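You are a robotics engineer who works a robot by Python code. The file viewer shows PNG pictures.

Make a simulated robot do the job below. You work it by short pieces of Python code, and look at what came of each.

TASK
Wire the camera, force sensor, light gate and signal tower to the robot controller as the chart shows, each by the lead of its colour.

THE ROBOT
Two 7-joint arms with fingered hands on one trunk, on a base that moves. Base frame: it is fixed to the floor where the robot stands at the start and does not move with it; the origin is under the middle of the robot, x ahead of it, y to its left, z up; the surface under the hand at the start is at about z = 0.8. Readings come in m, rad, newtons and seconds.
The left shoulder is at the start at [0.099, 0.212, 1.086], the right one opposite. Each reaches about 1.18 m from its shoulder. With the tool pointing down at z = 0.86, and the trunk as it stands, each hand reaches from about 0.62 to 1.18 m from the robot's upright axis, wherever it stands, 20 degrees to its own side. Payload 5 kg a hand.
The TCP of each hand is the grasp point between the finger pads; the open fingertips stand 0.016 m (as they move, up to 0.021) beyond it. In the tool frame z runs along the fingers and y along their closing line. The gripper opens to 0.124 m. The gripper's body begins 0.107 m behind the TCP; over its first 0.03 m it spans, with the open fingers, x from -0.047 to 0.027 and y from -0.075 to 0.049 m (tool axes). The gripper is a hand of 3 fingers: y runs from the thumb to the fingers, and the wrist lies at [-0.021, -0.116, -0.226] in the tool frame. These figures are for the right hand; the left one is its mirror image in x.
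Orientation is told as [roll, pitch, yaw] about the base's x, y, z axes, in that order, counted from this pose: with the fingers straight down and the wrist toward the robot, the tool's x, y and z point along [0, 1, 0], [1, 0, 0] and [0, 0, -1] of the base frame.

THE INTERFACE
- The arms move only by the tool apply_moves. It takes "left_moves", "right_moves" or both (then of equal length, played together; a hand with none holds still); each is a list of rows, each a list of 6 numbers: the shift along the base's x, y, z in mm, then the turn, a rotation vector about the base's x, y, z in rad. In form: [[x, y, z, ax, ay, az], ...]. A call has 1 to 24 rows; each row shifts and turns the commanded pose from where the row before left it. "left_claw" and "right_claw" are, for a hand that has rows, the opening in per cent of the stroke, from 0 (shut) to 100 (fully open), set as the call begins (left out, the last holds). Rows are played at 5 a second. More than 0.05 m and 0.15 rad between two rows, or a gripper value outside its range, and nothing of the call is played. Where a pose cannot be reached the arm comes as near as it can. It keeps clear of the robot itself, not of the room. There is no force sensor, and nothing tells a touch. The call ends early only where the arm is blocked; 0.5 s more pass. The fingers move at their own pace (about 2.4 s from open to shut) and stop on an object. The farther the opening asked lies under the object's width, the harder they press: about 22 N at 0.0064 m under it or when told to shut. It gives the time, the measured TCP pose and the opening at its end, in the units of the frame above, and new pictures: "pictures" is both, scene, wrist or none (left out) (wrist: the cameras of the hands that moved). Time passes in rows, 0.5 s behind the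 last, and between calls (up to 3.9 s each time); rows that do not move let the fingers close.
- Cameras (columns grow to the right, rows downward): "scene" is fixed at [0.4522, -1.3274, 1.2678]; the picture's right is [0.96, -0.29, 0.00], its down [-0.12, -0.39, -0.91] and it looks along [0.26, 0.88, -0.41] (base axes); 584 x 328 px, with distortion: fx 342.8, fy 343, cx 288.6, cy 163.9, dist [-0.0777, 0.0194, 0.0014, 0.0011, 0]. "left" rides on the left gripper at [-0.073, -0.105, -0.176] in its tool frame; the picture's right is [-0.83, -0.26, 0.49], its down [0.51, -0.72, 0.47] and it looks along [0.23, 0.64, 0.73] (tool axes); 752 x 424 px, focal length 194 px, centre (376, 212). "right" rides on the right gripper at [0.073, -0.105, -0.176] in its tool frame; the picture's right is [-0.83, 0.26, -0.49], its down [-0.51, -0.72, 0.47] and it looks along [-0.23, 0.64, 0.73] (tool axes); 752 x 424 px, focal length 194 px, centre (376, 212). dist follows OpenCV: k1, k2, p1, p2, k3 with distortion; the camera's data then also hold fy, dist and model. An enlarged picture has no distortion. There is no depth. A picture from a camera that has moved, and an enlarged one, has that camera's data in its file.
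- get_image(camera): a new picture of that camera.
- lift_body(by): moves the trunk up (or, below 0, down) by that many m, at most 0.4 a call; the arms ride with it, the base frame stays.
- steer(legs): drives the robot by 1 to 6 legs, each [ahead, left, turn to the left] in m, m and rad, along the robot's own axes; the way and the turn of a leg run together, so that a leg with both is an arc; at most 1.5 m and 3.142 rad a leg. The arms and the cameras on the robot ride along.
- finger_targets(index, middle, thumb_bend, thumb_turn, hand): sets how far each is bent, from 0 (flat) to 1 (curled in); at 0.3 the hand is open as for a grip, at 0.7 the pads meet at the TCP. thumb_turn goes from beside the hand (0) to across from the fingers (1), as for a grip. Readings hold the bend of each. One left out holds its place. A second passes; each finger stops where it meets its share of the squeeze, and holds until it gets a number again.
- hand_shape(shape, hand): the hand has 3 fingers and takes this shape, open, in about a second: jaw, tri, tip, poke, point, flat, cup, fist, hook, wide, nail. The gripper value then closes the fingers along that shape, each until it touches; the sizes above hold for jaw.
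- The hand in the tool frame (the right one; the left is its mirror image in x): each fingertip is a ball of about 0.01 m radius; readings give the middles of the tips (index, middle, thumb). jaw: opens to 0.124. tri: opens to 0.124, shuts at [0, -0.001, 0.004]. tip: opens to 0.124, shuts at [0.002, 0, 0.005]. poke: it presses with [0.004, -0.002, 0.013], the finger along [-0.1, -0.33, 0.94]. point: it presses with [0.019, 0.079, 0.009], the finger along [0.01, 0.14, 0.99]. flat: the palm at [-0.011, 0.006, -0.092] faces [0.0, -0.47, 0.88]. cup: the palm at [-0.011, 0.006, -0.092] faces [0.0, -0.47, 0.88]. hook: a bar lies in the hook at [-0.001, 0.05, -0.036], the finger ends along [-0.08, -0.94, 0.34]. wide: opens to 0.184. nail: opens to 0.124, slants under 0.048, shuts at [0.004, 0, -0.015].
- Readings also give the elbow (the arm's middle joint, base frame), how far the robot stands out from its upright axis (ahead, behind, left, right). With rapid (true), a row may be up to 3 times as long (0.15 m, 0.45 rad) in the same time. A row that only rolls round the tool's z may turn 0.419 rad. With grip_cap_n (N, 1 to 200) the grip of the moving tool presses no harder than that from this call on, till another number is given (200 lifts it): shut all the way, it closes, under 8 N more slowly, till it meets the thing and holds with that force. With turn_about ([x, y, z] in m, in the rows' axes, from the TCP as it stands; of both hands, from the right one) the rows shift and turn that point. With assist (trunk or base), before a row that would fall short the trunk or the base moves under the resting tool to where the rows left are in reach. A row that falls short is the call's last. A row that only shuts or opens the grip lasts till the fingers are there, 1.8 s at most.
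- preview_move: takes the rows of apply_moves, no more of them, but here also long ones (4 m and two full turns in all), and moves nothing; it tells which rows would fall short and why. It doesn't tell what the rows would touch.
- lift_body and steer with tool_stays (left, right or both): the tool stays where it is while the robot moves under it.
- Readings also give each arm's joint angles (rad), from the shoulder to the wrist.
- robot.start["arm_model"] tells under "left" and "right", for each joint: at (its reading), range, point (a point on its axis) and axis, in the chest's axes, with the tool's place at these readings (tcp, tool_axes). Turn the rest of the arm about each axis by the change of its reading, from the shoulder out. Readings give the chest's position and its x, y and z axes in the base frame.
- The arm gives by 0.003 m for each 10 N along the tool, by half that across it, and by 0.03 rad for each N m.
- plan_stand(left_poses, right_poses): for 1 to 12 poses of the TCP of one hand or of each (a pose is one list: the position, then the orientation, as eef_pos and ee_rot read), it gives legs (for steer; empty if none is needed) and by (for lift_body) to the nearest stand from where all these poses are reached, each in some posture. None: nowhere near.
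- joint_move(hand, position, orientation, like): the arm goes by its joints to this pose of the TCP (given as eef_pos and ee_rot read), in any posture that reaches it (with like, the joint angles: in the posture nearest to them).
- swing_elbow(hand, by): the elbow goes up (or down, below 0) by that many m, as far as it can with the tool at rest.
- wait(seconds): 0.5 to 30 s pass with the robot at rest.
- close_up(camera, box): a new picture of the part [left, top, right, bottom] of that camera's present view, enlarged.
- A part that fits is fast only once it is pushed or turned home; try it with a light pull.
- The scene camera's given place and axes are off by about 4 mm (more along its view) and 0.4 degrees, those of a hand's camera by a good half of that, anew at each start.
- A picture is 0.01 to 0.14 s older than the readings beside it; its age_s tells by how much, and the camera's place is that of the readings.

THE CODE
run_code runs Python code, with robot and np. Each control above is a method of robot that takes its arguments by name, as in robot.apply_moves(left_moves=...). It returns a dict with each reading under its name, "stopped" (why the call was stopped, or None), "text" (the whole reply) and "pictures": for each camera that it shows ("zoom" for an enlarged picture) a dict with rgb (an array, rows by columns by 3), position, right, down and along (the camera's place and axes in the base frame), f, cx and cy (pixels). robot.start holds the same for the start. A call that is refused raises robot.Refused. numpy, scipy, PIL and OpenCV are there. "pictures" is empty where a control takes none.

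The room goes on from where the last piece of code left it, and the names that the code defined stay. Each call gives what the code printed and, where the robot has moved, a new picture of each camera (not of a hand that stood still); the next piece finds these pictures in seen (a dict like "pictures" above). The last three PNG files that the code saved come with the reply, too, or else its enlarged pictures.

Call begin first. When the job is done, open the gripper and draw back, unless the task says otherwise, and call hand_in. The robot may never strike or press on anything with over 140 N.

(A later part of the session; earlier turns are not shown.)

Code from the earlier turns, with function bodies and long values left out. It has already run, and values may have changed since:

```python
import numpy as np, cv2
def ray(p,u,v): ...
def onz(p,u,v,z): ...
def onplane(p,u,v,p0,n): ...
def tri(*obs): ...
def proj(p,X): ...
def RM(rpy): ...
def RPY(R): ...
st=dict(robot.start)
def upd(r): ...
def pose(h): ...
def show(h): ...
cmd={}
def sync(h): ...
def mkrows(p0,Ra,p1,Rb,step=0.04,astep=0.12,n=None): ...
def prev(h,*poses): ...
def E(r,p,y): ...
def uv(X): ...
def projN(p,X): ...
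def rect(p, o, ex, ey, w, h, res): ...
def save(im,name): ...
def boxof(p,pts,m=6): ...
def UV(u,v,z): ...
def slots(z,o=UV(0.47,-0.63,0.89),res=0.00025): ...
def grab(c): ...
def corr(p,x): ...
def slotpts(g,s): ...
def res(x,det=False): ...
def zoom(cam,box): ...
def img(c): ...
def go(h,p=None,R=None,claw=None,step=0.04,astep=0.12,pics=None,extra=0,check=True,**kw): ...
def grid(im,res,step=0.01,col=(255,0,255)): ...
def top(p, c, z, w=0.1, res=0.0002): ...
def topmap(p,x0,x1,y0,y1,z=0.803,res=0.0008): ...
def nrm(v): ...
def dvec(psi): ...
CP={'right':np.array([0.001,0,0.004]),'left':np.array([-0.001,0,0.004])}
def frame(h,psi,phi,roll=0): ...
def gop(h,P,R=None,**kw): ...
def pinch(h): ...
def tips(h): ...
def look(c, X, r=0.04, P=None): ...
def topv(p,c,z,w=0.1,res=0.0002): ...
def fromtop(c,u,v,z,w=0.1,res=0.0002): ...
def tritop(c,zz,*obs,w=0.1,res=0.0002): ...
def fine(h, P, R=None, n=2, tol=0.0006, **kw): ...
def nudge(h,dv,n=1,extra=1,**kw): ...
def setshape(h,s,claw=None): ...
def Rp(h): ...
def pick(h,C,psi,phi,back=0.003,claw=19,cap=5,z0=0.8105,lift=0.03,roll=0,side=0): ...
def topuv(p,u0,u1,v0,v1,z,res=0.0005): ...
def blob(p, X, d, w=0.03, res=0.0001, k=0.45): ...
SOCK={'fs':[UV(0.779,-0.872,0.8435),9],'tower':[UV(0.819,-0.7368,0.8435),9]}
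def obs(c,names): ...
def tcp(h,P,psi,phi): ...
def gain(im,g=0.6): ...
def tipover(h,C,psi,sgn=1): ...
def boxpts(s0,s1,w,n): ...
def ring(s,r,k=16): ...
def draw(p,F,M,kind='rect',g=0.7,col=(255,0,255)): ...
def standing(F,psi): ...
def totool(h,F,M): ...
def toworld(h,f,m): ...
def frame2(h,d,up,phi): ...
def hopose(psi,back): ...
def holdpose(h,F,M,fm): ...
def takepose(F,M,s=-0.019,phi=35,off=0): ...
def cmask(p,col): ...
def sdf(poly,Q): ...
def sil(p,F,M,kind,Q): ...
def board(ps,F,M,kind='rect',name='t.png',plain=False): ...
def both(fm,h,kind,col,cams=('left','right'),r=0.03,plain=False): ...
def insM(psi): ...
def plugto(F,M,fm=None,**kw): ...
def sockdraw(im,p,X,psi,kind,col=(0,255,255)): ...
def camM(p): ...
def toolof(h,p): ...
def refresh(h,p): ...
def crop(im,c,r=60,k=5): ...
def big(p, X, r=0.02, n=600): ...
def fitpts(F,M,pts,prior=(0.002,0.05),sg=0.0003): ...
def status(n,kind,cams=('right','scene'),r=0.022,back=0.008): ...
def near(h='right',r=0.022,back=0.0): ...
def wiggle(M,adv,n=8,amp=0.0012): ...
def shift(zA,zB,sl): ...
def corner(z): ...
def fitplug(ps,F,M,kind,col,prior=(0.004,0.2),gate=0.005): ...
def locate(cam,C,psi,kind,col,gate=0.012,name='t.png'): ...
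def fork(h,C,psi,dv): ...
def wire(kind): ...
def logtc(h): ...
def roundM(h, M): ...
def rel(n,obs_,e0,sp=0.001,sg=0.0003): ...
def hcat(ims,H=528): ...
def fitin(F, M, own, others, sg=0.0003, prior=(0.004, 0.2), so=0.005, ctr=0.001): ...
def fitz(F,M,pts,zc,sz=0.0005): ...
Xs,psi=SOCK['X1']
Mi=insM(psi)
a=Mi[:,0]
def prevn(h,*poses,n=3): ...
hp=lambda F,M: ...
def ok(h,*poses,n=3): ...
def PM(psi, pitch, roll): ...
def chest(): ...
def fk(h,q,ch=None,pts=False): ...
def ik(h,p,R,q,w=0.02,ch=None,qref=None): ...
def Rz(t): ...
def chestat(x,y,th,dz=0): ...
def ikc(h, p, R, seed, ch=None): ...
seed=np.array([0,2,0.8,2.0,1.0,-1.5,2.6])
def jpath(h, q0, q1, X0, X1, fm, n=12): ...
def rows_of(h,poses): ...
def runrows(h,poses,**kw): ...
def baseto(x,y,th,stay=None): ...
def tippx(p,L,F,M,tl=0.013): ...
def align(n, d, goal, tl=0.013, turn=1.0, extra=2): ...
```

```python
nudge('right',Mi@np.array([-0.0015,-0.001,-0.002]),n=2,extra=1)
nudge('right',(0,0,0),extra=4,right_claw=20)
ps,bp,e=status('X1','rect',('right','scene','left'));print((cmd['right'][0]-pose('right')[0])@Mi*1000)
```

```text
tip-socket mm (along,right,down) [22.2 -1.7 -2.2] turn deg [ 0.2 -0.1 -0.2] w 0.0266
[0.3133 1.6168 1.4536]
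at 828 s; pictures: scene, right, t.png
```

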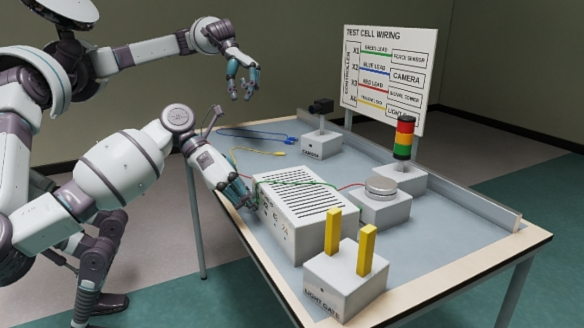

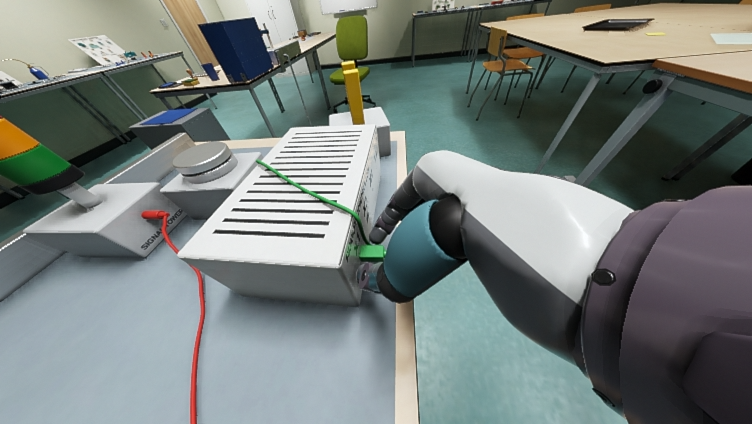

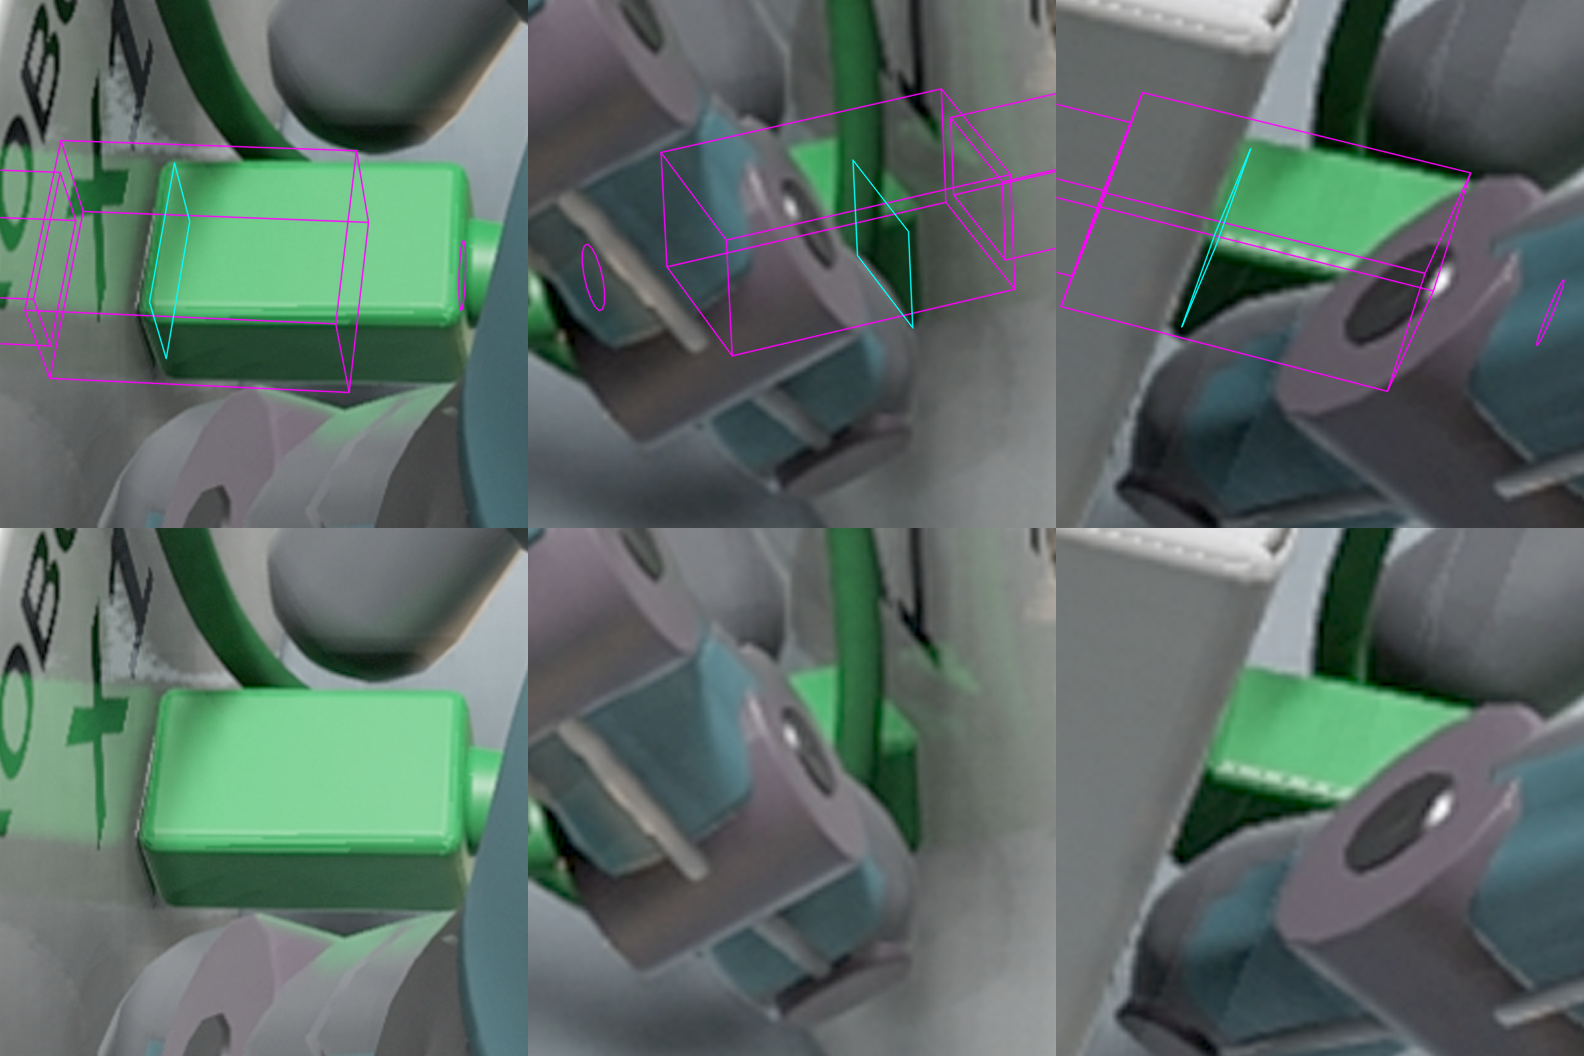

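```python
sync('right');Rr=cmd['right'][1]
nudge('right',-0.004*a+(0,0,0.003),n=2,extra=0)
nudge('right',-0.07*Rr[:,2],n=7,extra=1)
zr=look('right',Xs-0.01*a,0.03);zs=look('scene',UV(0.50,-0.72,0.87),0.07);zl=look('left',UV(0.55,-0.74,0.88),0.12)
save(np.vstack([np.hstack([gain(zr['rgb']),zl['rgb']]),cv2.resize(zs['rgb'],(1504,845))]),'t.png')
```

```text
at 831 s; pictures: scene, right, t.png
```

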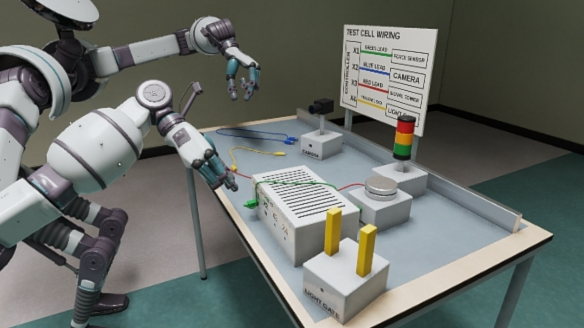

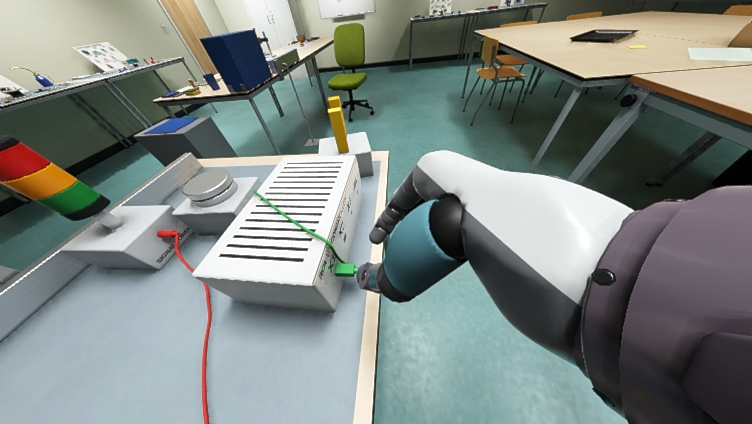

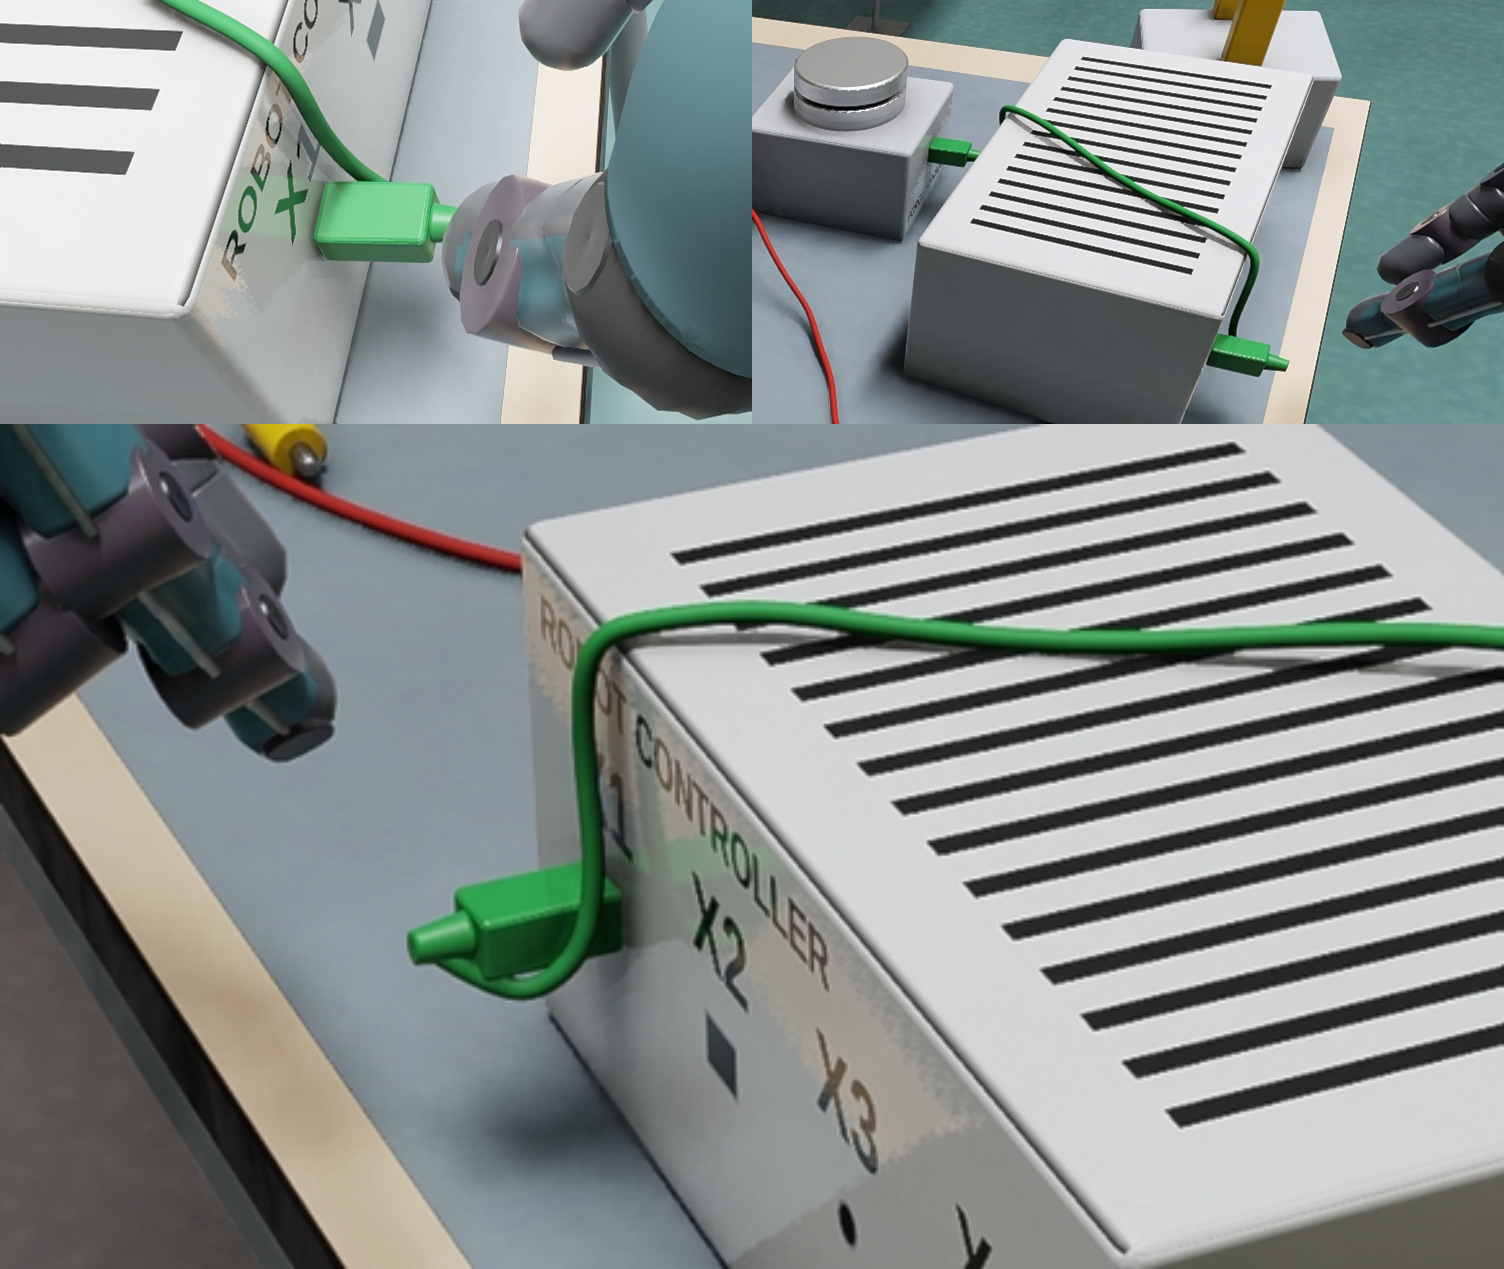

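```python
sync('right')
go('right',cmd['right'][0]+np.array([0.03,0.0,0.14]))
setshape('right','nail',19)
gop('right',UV(0.56,-0.55,1.08),frame('right',70,15))
gop('left',(0.70,0.12,1.10),frame('left',-110,0))
pl=img('left');pr=img('right')
save(np.hstack([topmap(pl,0.40,0.98,-0.55,0.2,res=0.001),topmap(pr,0.40,0.98,-0.55,0.2,res=0.001)]),'t.png')
```

```text
at 841 s; pictures: scene, right, left, t.png
```

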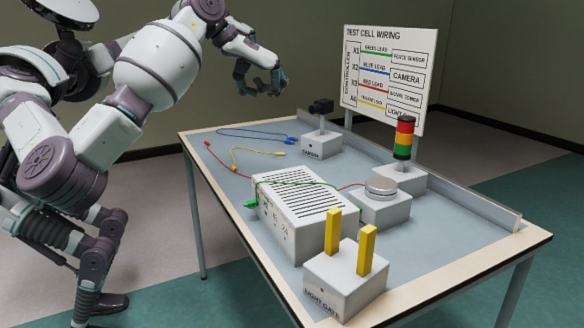

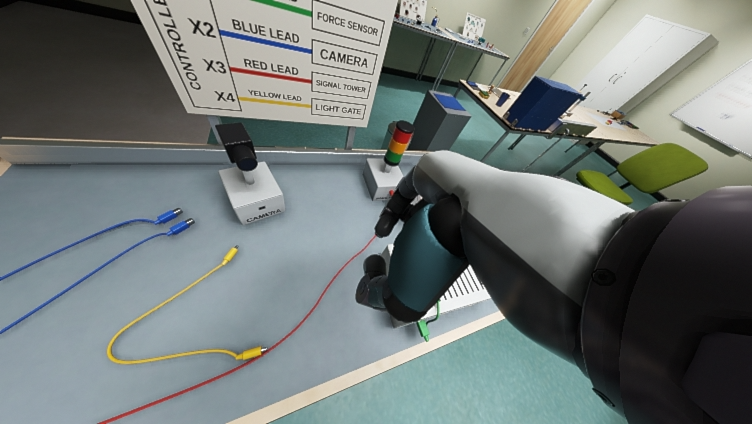

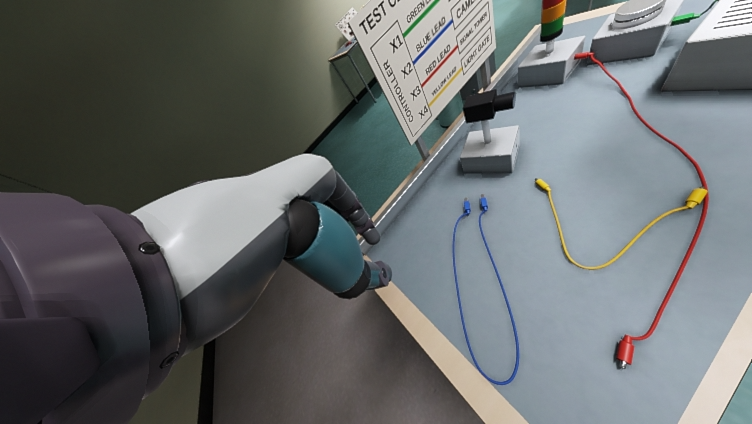

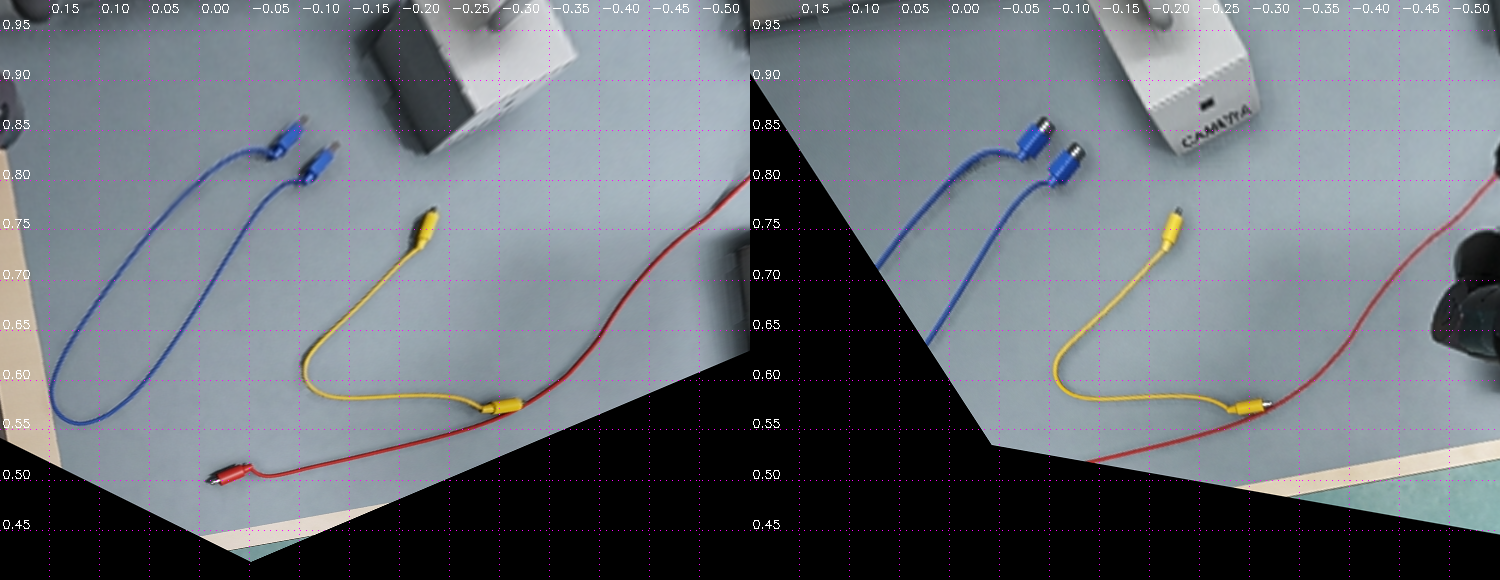

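```python
C,psi,F,M=locate('left',(0.505,-0.032),110,'round','red')
def gp(h,P,R): return np.array(P)-R@CP[h],R
Rk=frame('right',psi,24)
for b in [(-0.2,0.1,-0.12),(-0.25,0.2,-0.12),(-0.2,0.25,-0.12),(-0.2,0.3,-0.3),(-0.25,0.1,0.1),(-0.2,0.4,-0.12)]:
    ch=chestat(*b);print(b)
    for nm,pz in [('pick',gp('right',(C[0],C[1],0.81),Rk)),('up',gp('right',(C[0]+0.08,C[1]-0.15,1.1),Rk))]:
        q,e,m=ikc('right',*pz,np.array([0,2,0.8,2.0,1.4,-0.9,0.8]),ch);print('   ',nm,q.round(2),round(e,3),round(m,2))
print(np.round(st['right_joint angles'],2))
```

```text
fit shift mm (axis,wide,narrow) [ 2.  -0.   1.5] turn deg [ 0.   1.9 -0. ]
fit shift mm (axis,wide,narrow) [ 0.1 -0.   0. ] turn deg [ 0.   0.1 -0. ]
centre [ 0.5057 -0.0295  0.8065] psi 112.0
(-0.2, 0.1, -0.12)
    pick [-0.67  2.35  1.    1.96  1.4  -0.44  0.96] 0.0 0.22
    up [-0.5   2.24  1.35  1.58  2.08 -1.    0.3 ] 0.0 0.33
(-0.25, 0.2, -0.12)
    pick [-0.65  2.28  0.95  1.77  1.9  -0.44  0.37] 0.0 0.28
    up [-0.55  2.26  1.34  1.29  2.2  -1.1   0.03] 0.001 0.3
(-0.2, 0.25, -0.12)
    pick [-0.58  2.14  0.88  1.87  1.92 -0.45  0.29] 0.0 0.42
    up [-0.51  2.14  1.34  1.38  2.19 -1.14  0.  ] 0.0 0.43
(-0.2, 0.3, -0.3)
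    pick [-0.67  2.34  0.99  1.72  2.15 -0.5   0.04] 0.001 0.22
    up [-0.62  2.39  1.44  1.16  2.25 -1.2  -0.13] 0.001 0.18
(-0.25, 0.1, 0.1)
    pick [-0.56  2.11  0.87  1.94  1.48 -0.43  0.86] 0.0 0.46
    up [-0.47  2.01  1.33  1.55  2.01 -1.08  0.29] 0.0 0.55
(-0.2, 0.4, -0.12)
    pick [-0.59  1.99  0.89  1.68  2.26 -0.63 -0.22] 0.001 0.57
    up [-0.57  2.13  1.38  1.04  2.26 -1.34 -0.29] 0.001 0.43
[ 1.76  1.   -0.56  1.93  1.11 -1.7   0.99]
at 841 s; pictures: t.png
```

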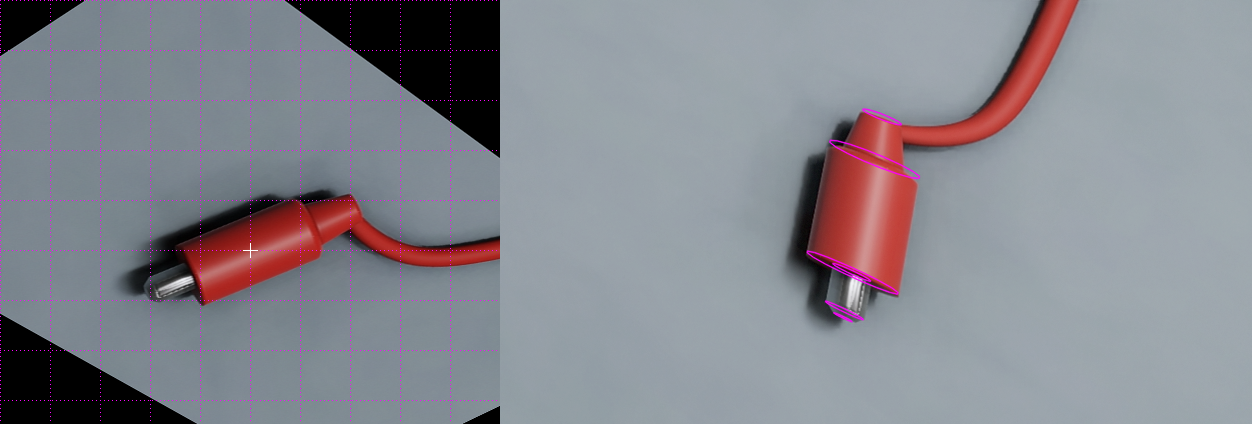

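```python
baseto(-0.22,0.20,0.0)
print(pose('right')[0],pose('left')[0])
gop('right',np.array([C[0],C[1],0.98])-0.03*dvec(psi),frame('right',psi,24))
print(np.round(st['right_joint angles'],2),st['right_elbow'])
gop('right',np.array([C[0],C[1],0.875])-0.04*dvec(psi),frame('right',psi,24),extra=1)
print(np.round(st['right_joint angles'],2),st['right_elbow'])
C,psi,F,M=locate('right',C,psi,'round','red')
```

```text
None [-0.2219, 0.2, -0.002]
[ 0.534  -0.134   1.0636] [0.524  0.4443 1.1029]
[ 1.52  0.95 -0.48  1.87  1.45 -1.43  0.48] [0.1258, -0.3914, 0.935]
[ 1.34  0.97 -0.49  1.87  1.4  -1.27  0.39] [0.0852, -0.3974, 0.8996]
fit shift mm (axis,wide,narrow) [-1.5  0.   1.8] turn deg [ 0.   0.2 -0. ]
fit shift mm (axis,wide,narrow) [0. 0. 0.] turn deg [ 0.   0.1 -0. ]
centre [ 0.5079 -0.0302  0.8065] psi 112.3
at 847 s; pictures: scene, right, left, t.png
```

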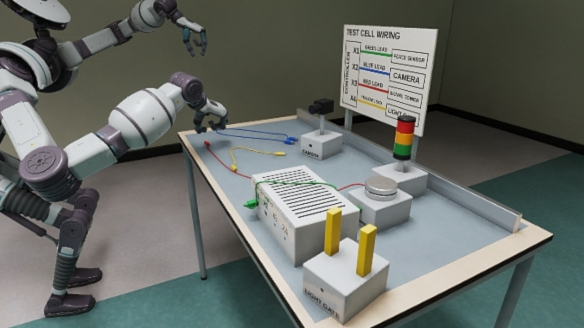

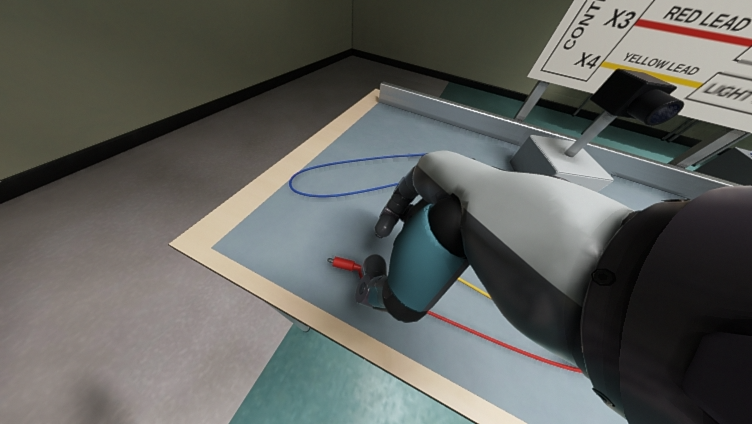

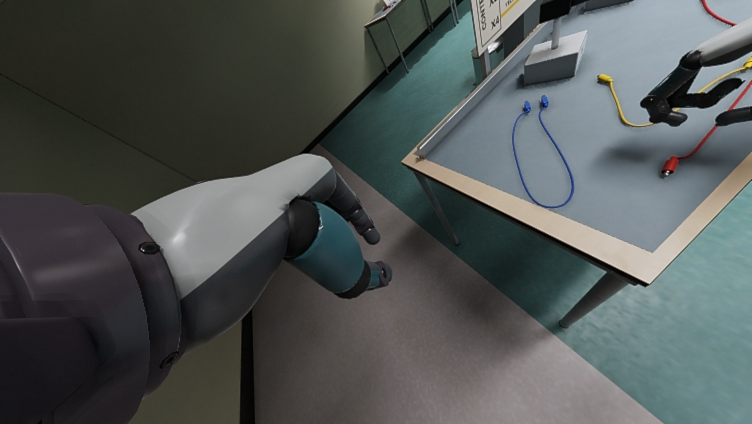

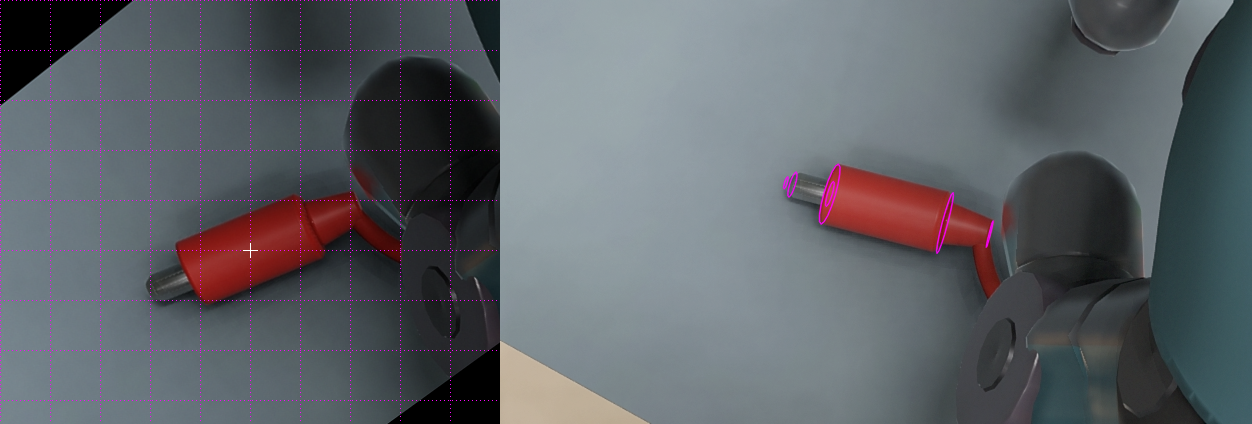

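```python
r=upd(robot.swing_elbow(hand='right',by=0.25));print(r['text'][:200]);print(np.round(st['right_joint angles'],2),st['right_elbow'])
sync('right')
pick('right',C,psi,24,back=0.0045,lift=0)
z=look('right',C,0.035);save(draw(z,F,M,'round'),'t.png')
```

```text
clock: 850.5
left_eef_pos: [0.5236, 0.4431, 1.1027]
left_ee_rot: [-0.002, -0.075, -0.163]
left_gripper_width: 0.0226
left_shape: tip
left_bend: [0.61, 0.93, 0.63, 1.0]
left_fingertips: [[-0.0016, 0.02
[ 2.52  1.18 -2.05  1.87  1.84 -0.66  0.36] [0.083, -0.4394, 1.1449]
right pinch [ 0.51   -0.0341  0.8245] err mm [0.4 0.3 0. ]
[ 0.5102 -0.0348  0.8131] [0.8118 0.8145]
0 [ 0.5098 -0.0352  0.8114] [0.8101 0.8128]
1 [ 0.5104 -0.0347  0.8109] [0.8108 0.813 ]
2 [ 0.5105 -0.0347  0.8106] [0.8105 0.8128]
shut [ 0.5106 -0.0345  0.8105] 0.008 [0.006, 0.0118, -0.0153] [0.0027, -0.0154, -0.0167]
at 858 s; pictures: scene, right, t.png
```

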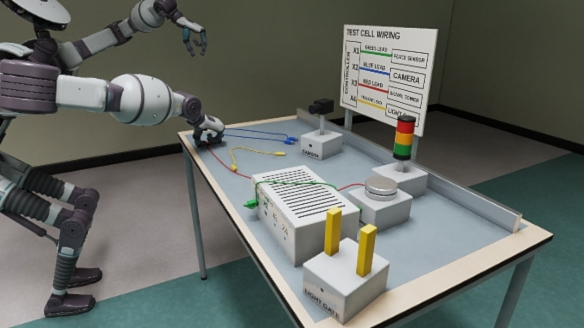

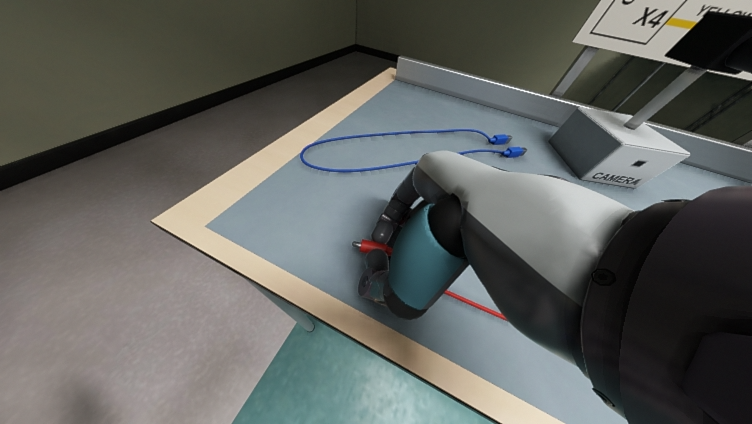

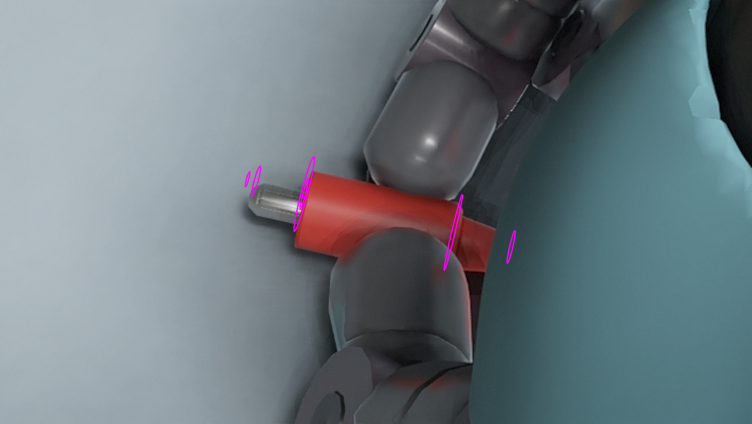

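```python
Fr,Mr=fitplug([z],F,M,'round','red',prior=(0.004,1e-4,0.004,1e-4,0.3,1e-4),gate=0.004)
inB=totool('right',Fr,roundM('right',Mr))
nudge('right',(0,0,0),extra=2,right_claw=0,grip_cap_n=15)
sync('right')
nudge('right',(0.004,-0.012,0.035),n=5,extra=1)
print(st['right_gripper_width'],st['right_fingertips'])
F5,M5,ps=both(inB,'right','round','red',('right','left','scene'))
```

```text
fit shift mm (axis,wide,narrow) [-0.6  0.  -2.3] turn deg [-0.   2.3 -0. ]
0.0059 [[0.0059, 0.0114, -0.0139], [-0.0122, -0.0035, -0.0715], [0.0036, -0.0158, -0.0167]]
fit shift mm (axis,wide,narrow) [1.2 1.1 1.8] turn deg [ 3.1  1.2 -0.9]
at 861 s; pictures: scene, right, t.png
```

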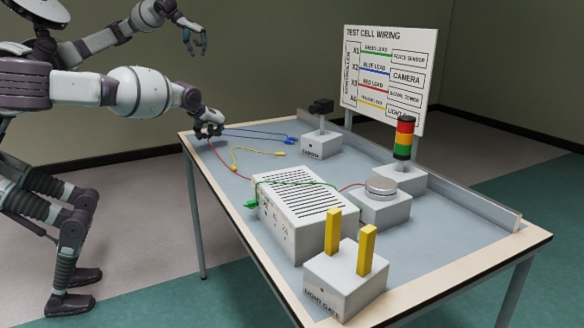

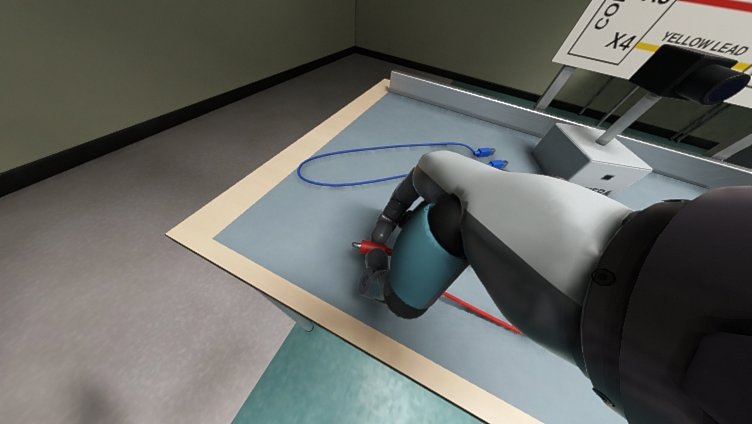

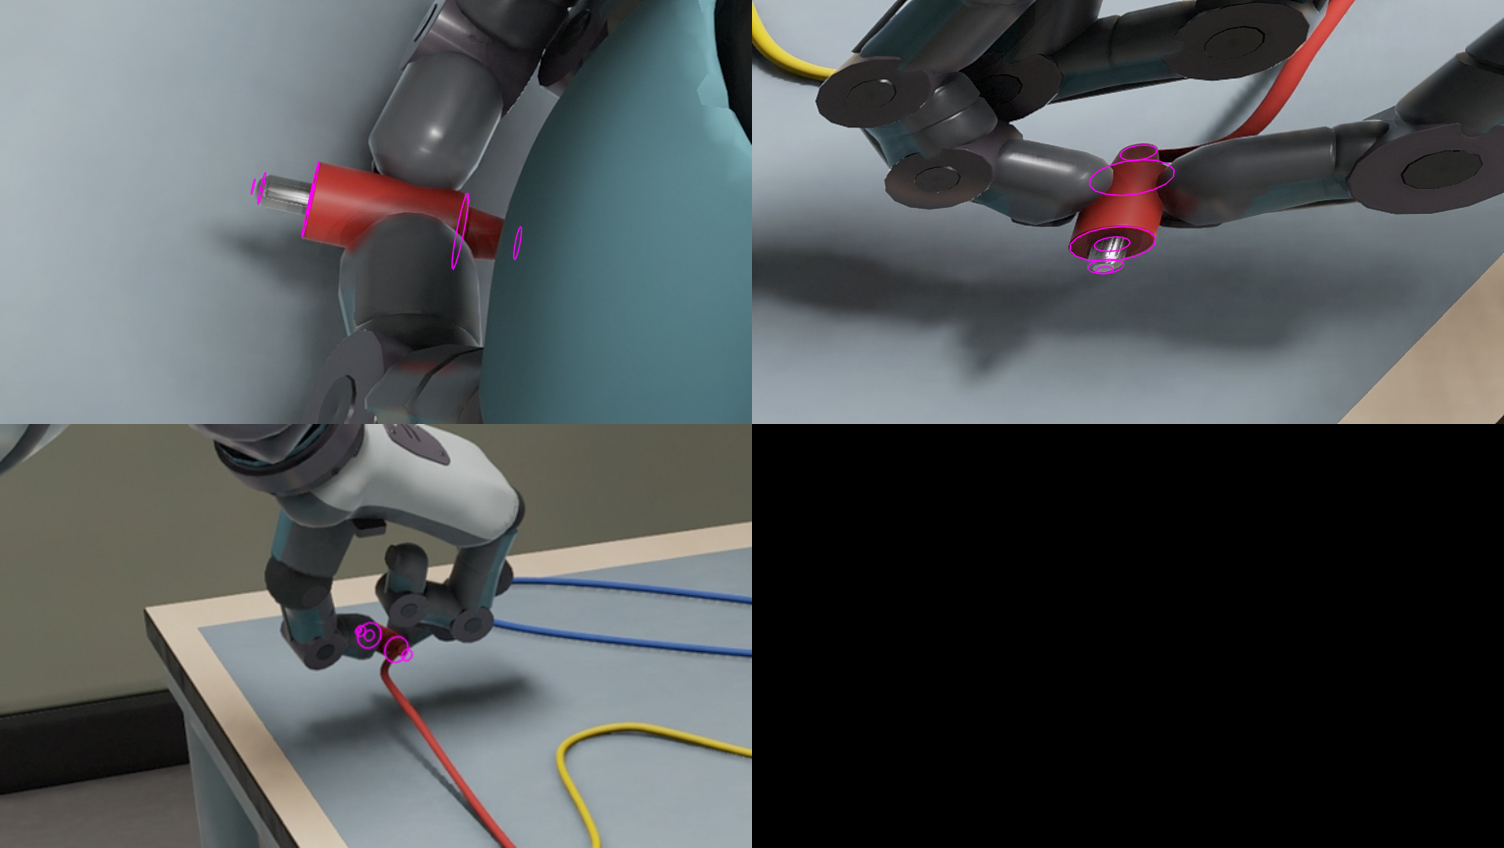

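```python
inB=totool('right',F5,roundM('right',M5))
Fw,Mw=toworld('right',*inB);print(Mw.round(2))
sync('right')
plugto((0.53,-0.06,0.95),PM(112,0,0),step=0.02)
plugto((0.57,-0.12,1.10),PM(108,0,0),step=0.02)
print(np.round(st['right_joint angles'],2),st['right_elbow'])
ch=chestat(-0.07,-0.03,-0.12);X3=SOCK['X3'][0]
for sd in (np.array(st['right_joint angles']),seed):
    for pz in [hp((0.66,-0.25,1.2),PM(100,0,0)),hp((0.74,-0.40,1.0),PM(80,0,0)),hp(UV(0.42,-0.60,0.90),PM(30,0,0)),hp(UV(0.43,-0.72,0.87),Mi),hp(X3,Mi)]:
        q,e_,m=ikc('right',*pz,sd,ch);sd=q;print(q.round(2),round(e_,3),round(m,2),fk('right',q,ch,pts=True)[2][3].round(2))
    print()
```

```text
[[-0.43  0.9  -0.03]
 [ 0.9   0.43  0.01]
 [ 0.03 -0.03 -1.  ]]
[ 2.64  1.15 -1.73  1.62  1.91 -1.07  0.39] [0.0882, -0.4326, 1.1807]
[ 2.35  0.88 -1.1   1.76  1.59 -1.41  0.87] 0.0 0.6 [ 0.28 -0.64  1.15]
[ 2.1   1.06 -1.22  1.75  1.3  -1.14  1.  ] 0.0 0.77 [ 0.22 -0.68  1.08]
[ 2.27  1.55 -1.64  2.37  0.84 -1.45  2.04] 0.001 0.14 [-0.01 -0.73  1.09]
[ 2.28  1.51 -1.72  2.16  0.79 -1.54  2.24] 0.001 0.35 [ 0.01 -0.73  1.09]
[ 2.28  1.42 -1.77  1.91  0.79 -1.39  2.16] 0.0 0.6 [ 0.06 -0.73  1.09]

[-0.45  2.21  1.56  1.76  1.78 -1.17  0.85] 0.0 0.36 [ 0.24 -0.64  1.24]
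[-0.5   2.08  1.19  1.75  1.48 -0.86  1.06] 0.0 0.48 [ 0.2  -0.68  1.19]
[ 0.49  1.74  0.05  2.37  0.87 -1.31  2.16] 0.001 0.14 [-0.01 -0.72  1.17]
[ 0.22  1.8   0.21  2.16  0.88 -1.38  2.39] 0.001 0.35 [ 0.03 -0.72  1.18]
[-0.11  1.85  0.47  1.91  0.89 -1.23  2.31] 0.0 0.6 [ 0.07 -0.72  1.18]
at 866 s; pictures: scene, right
```

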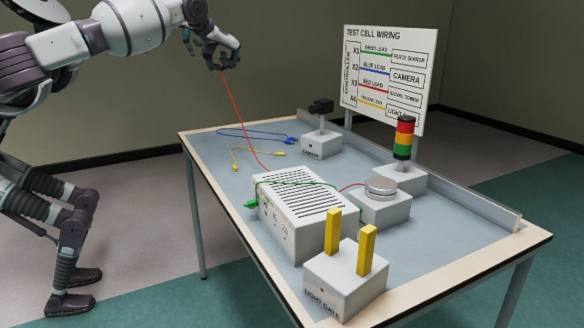

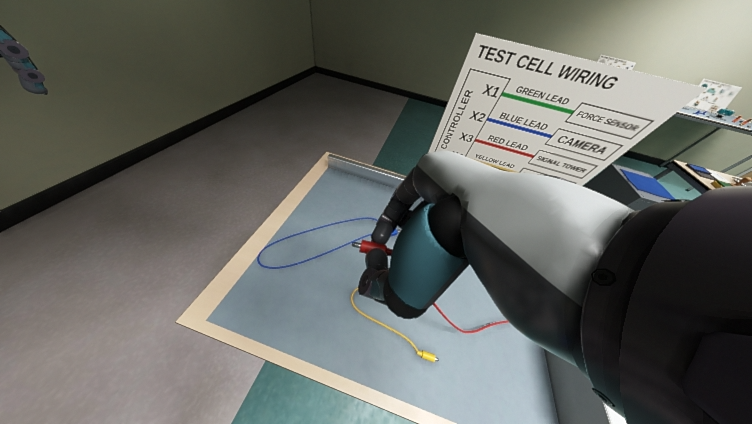

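```python
plugto((0.64,-0.22,1.18),PM(100,0,0),step=0.02)
baseto(-0.09,-0.02,-0.12,'right')
plugto((0.75,-0.36,1.15),PM(85,0,0),step=0.02)
plugto((0.74,-0.39,1.02),PM(70,0,0),step=0.015,extra=1)
print(np.round(st['right_joint angles'],2),st['right_gripper_width'])
pl=img('left');save(pl['rgb'],'l.png')
```

```text
None [-0.0886, -0.019, -0.108]
[ 2.47  1.05 -1.66  1.75  1.3  -1.07  1.27] 0.0043
at 879 s; pictures: scene, right, left, l.png
```

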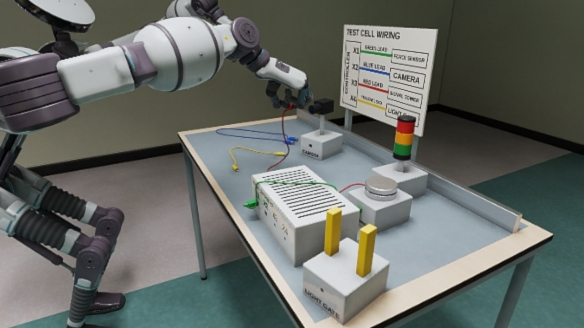

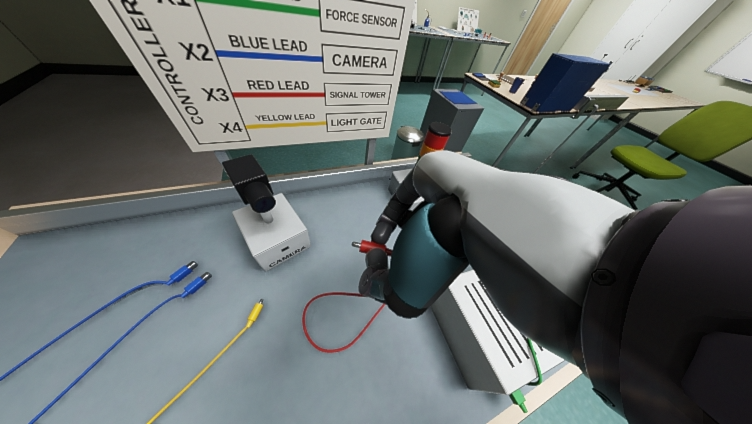

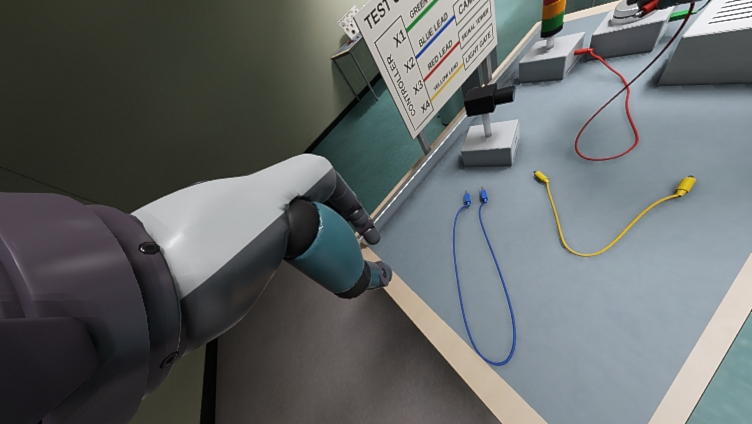

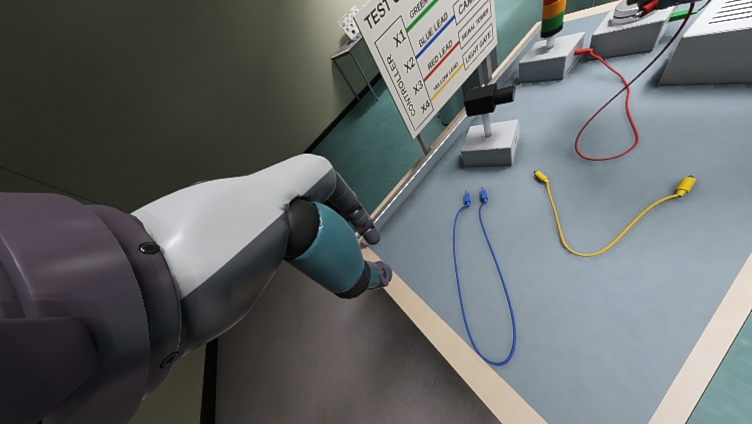

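```python
plugto((0.70,-0.28,1.17),PM(80,0,0),step=0.02)
plugto((0.58,-0.27,1.14),PM(80,0,0),step=0.02,extra=1)
a_=img('left')['rgb']
plugto(UV(0.50,-0.50,1.02),PM(60,0,0),step=0.015,extra=1)
print(np.round(st['right_joint angles'],2),st['right_gripper_width'])
pl=img('left');save(np.hstack([a_,pl['rgb']]),'l.png')
```

```text
[ 2.56  1.36 -1.64  2.19  1.21 -1.28  1.53] 0.0048
at 887 s; pictures: scene, right, l.png
```

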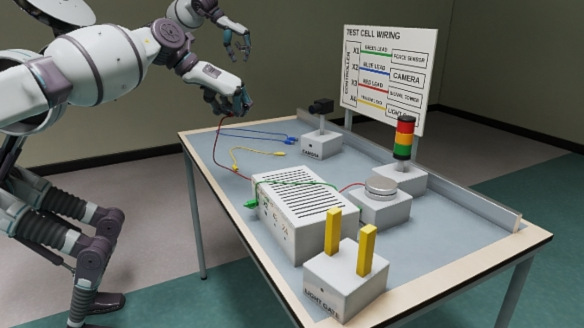

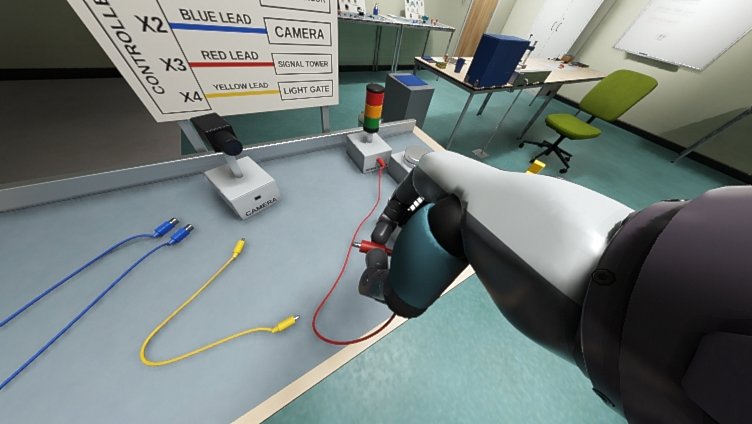

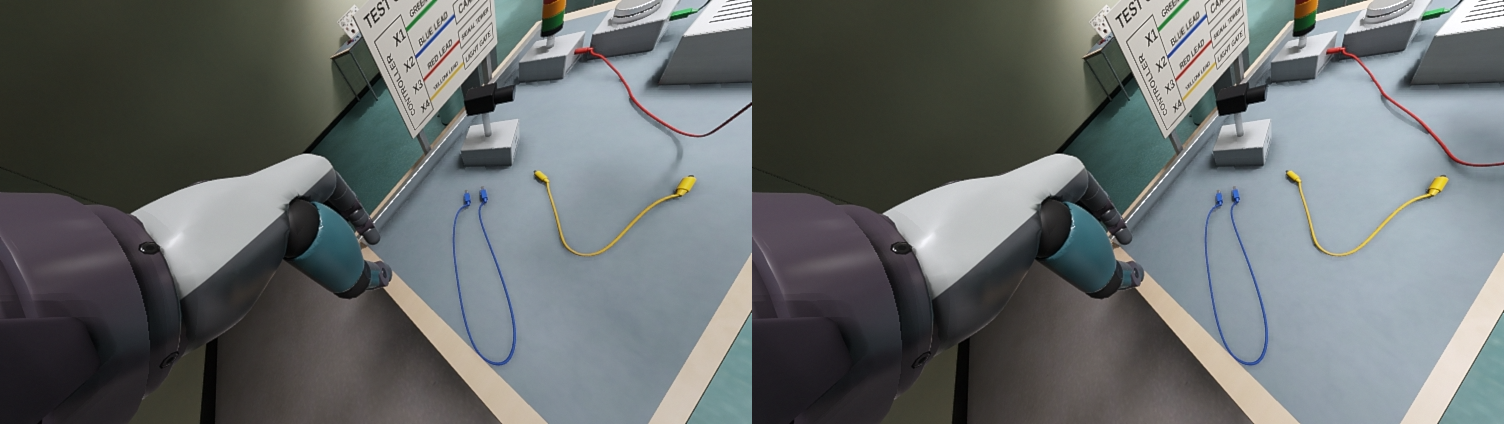

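```python
Wp=[(UV(0.44,-0.62,0.97),PM(35,0,0)),(UV(0.42,-0.72,0.91),PM(15,0,0)),(UV(0.43,-0.793,0.865),Mi)]
o,t=ok('right',*[hp(*w) for w in Wp+[(X3,Mi)]]);print(t)
gop('left',(0.55,-0.18,1.04),frame('left',-130,25))
if o:
    for w in Wp: plugto(*w,step=0.015,astep=0.06,check=False)
    nudge('right',(0,0,0))
    print(np.round(st['right_joint angles'],2),st['right_gripper_width'])
    zs=look('scene',UV(0.47,-0.74,0.85),0.12)
    F5,M5,ps=both(inB,'right','round','red',('right','left','scene'));save(zs['rgb'],'s.png')
```

```text
every row is in reach
  track err mm [-0.2 -2.2  3.8] deg [-0.3 -0.2  0.2]
[ 2.24  1.52 -1.66  1.97  0.81 -1.4   2.08] 0.0044
fit shift mm (axis,wide,narrow) [0.4 2.4 2.2] turn deg [ 3.7 -2.   6.5]
at 897 s; pictures: scene, right, left, t.png, s.png
```

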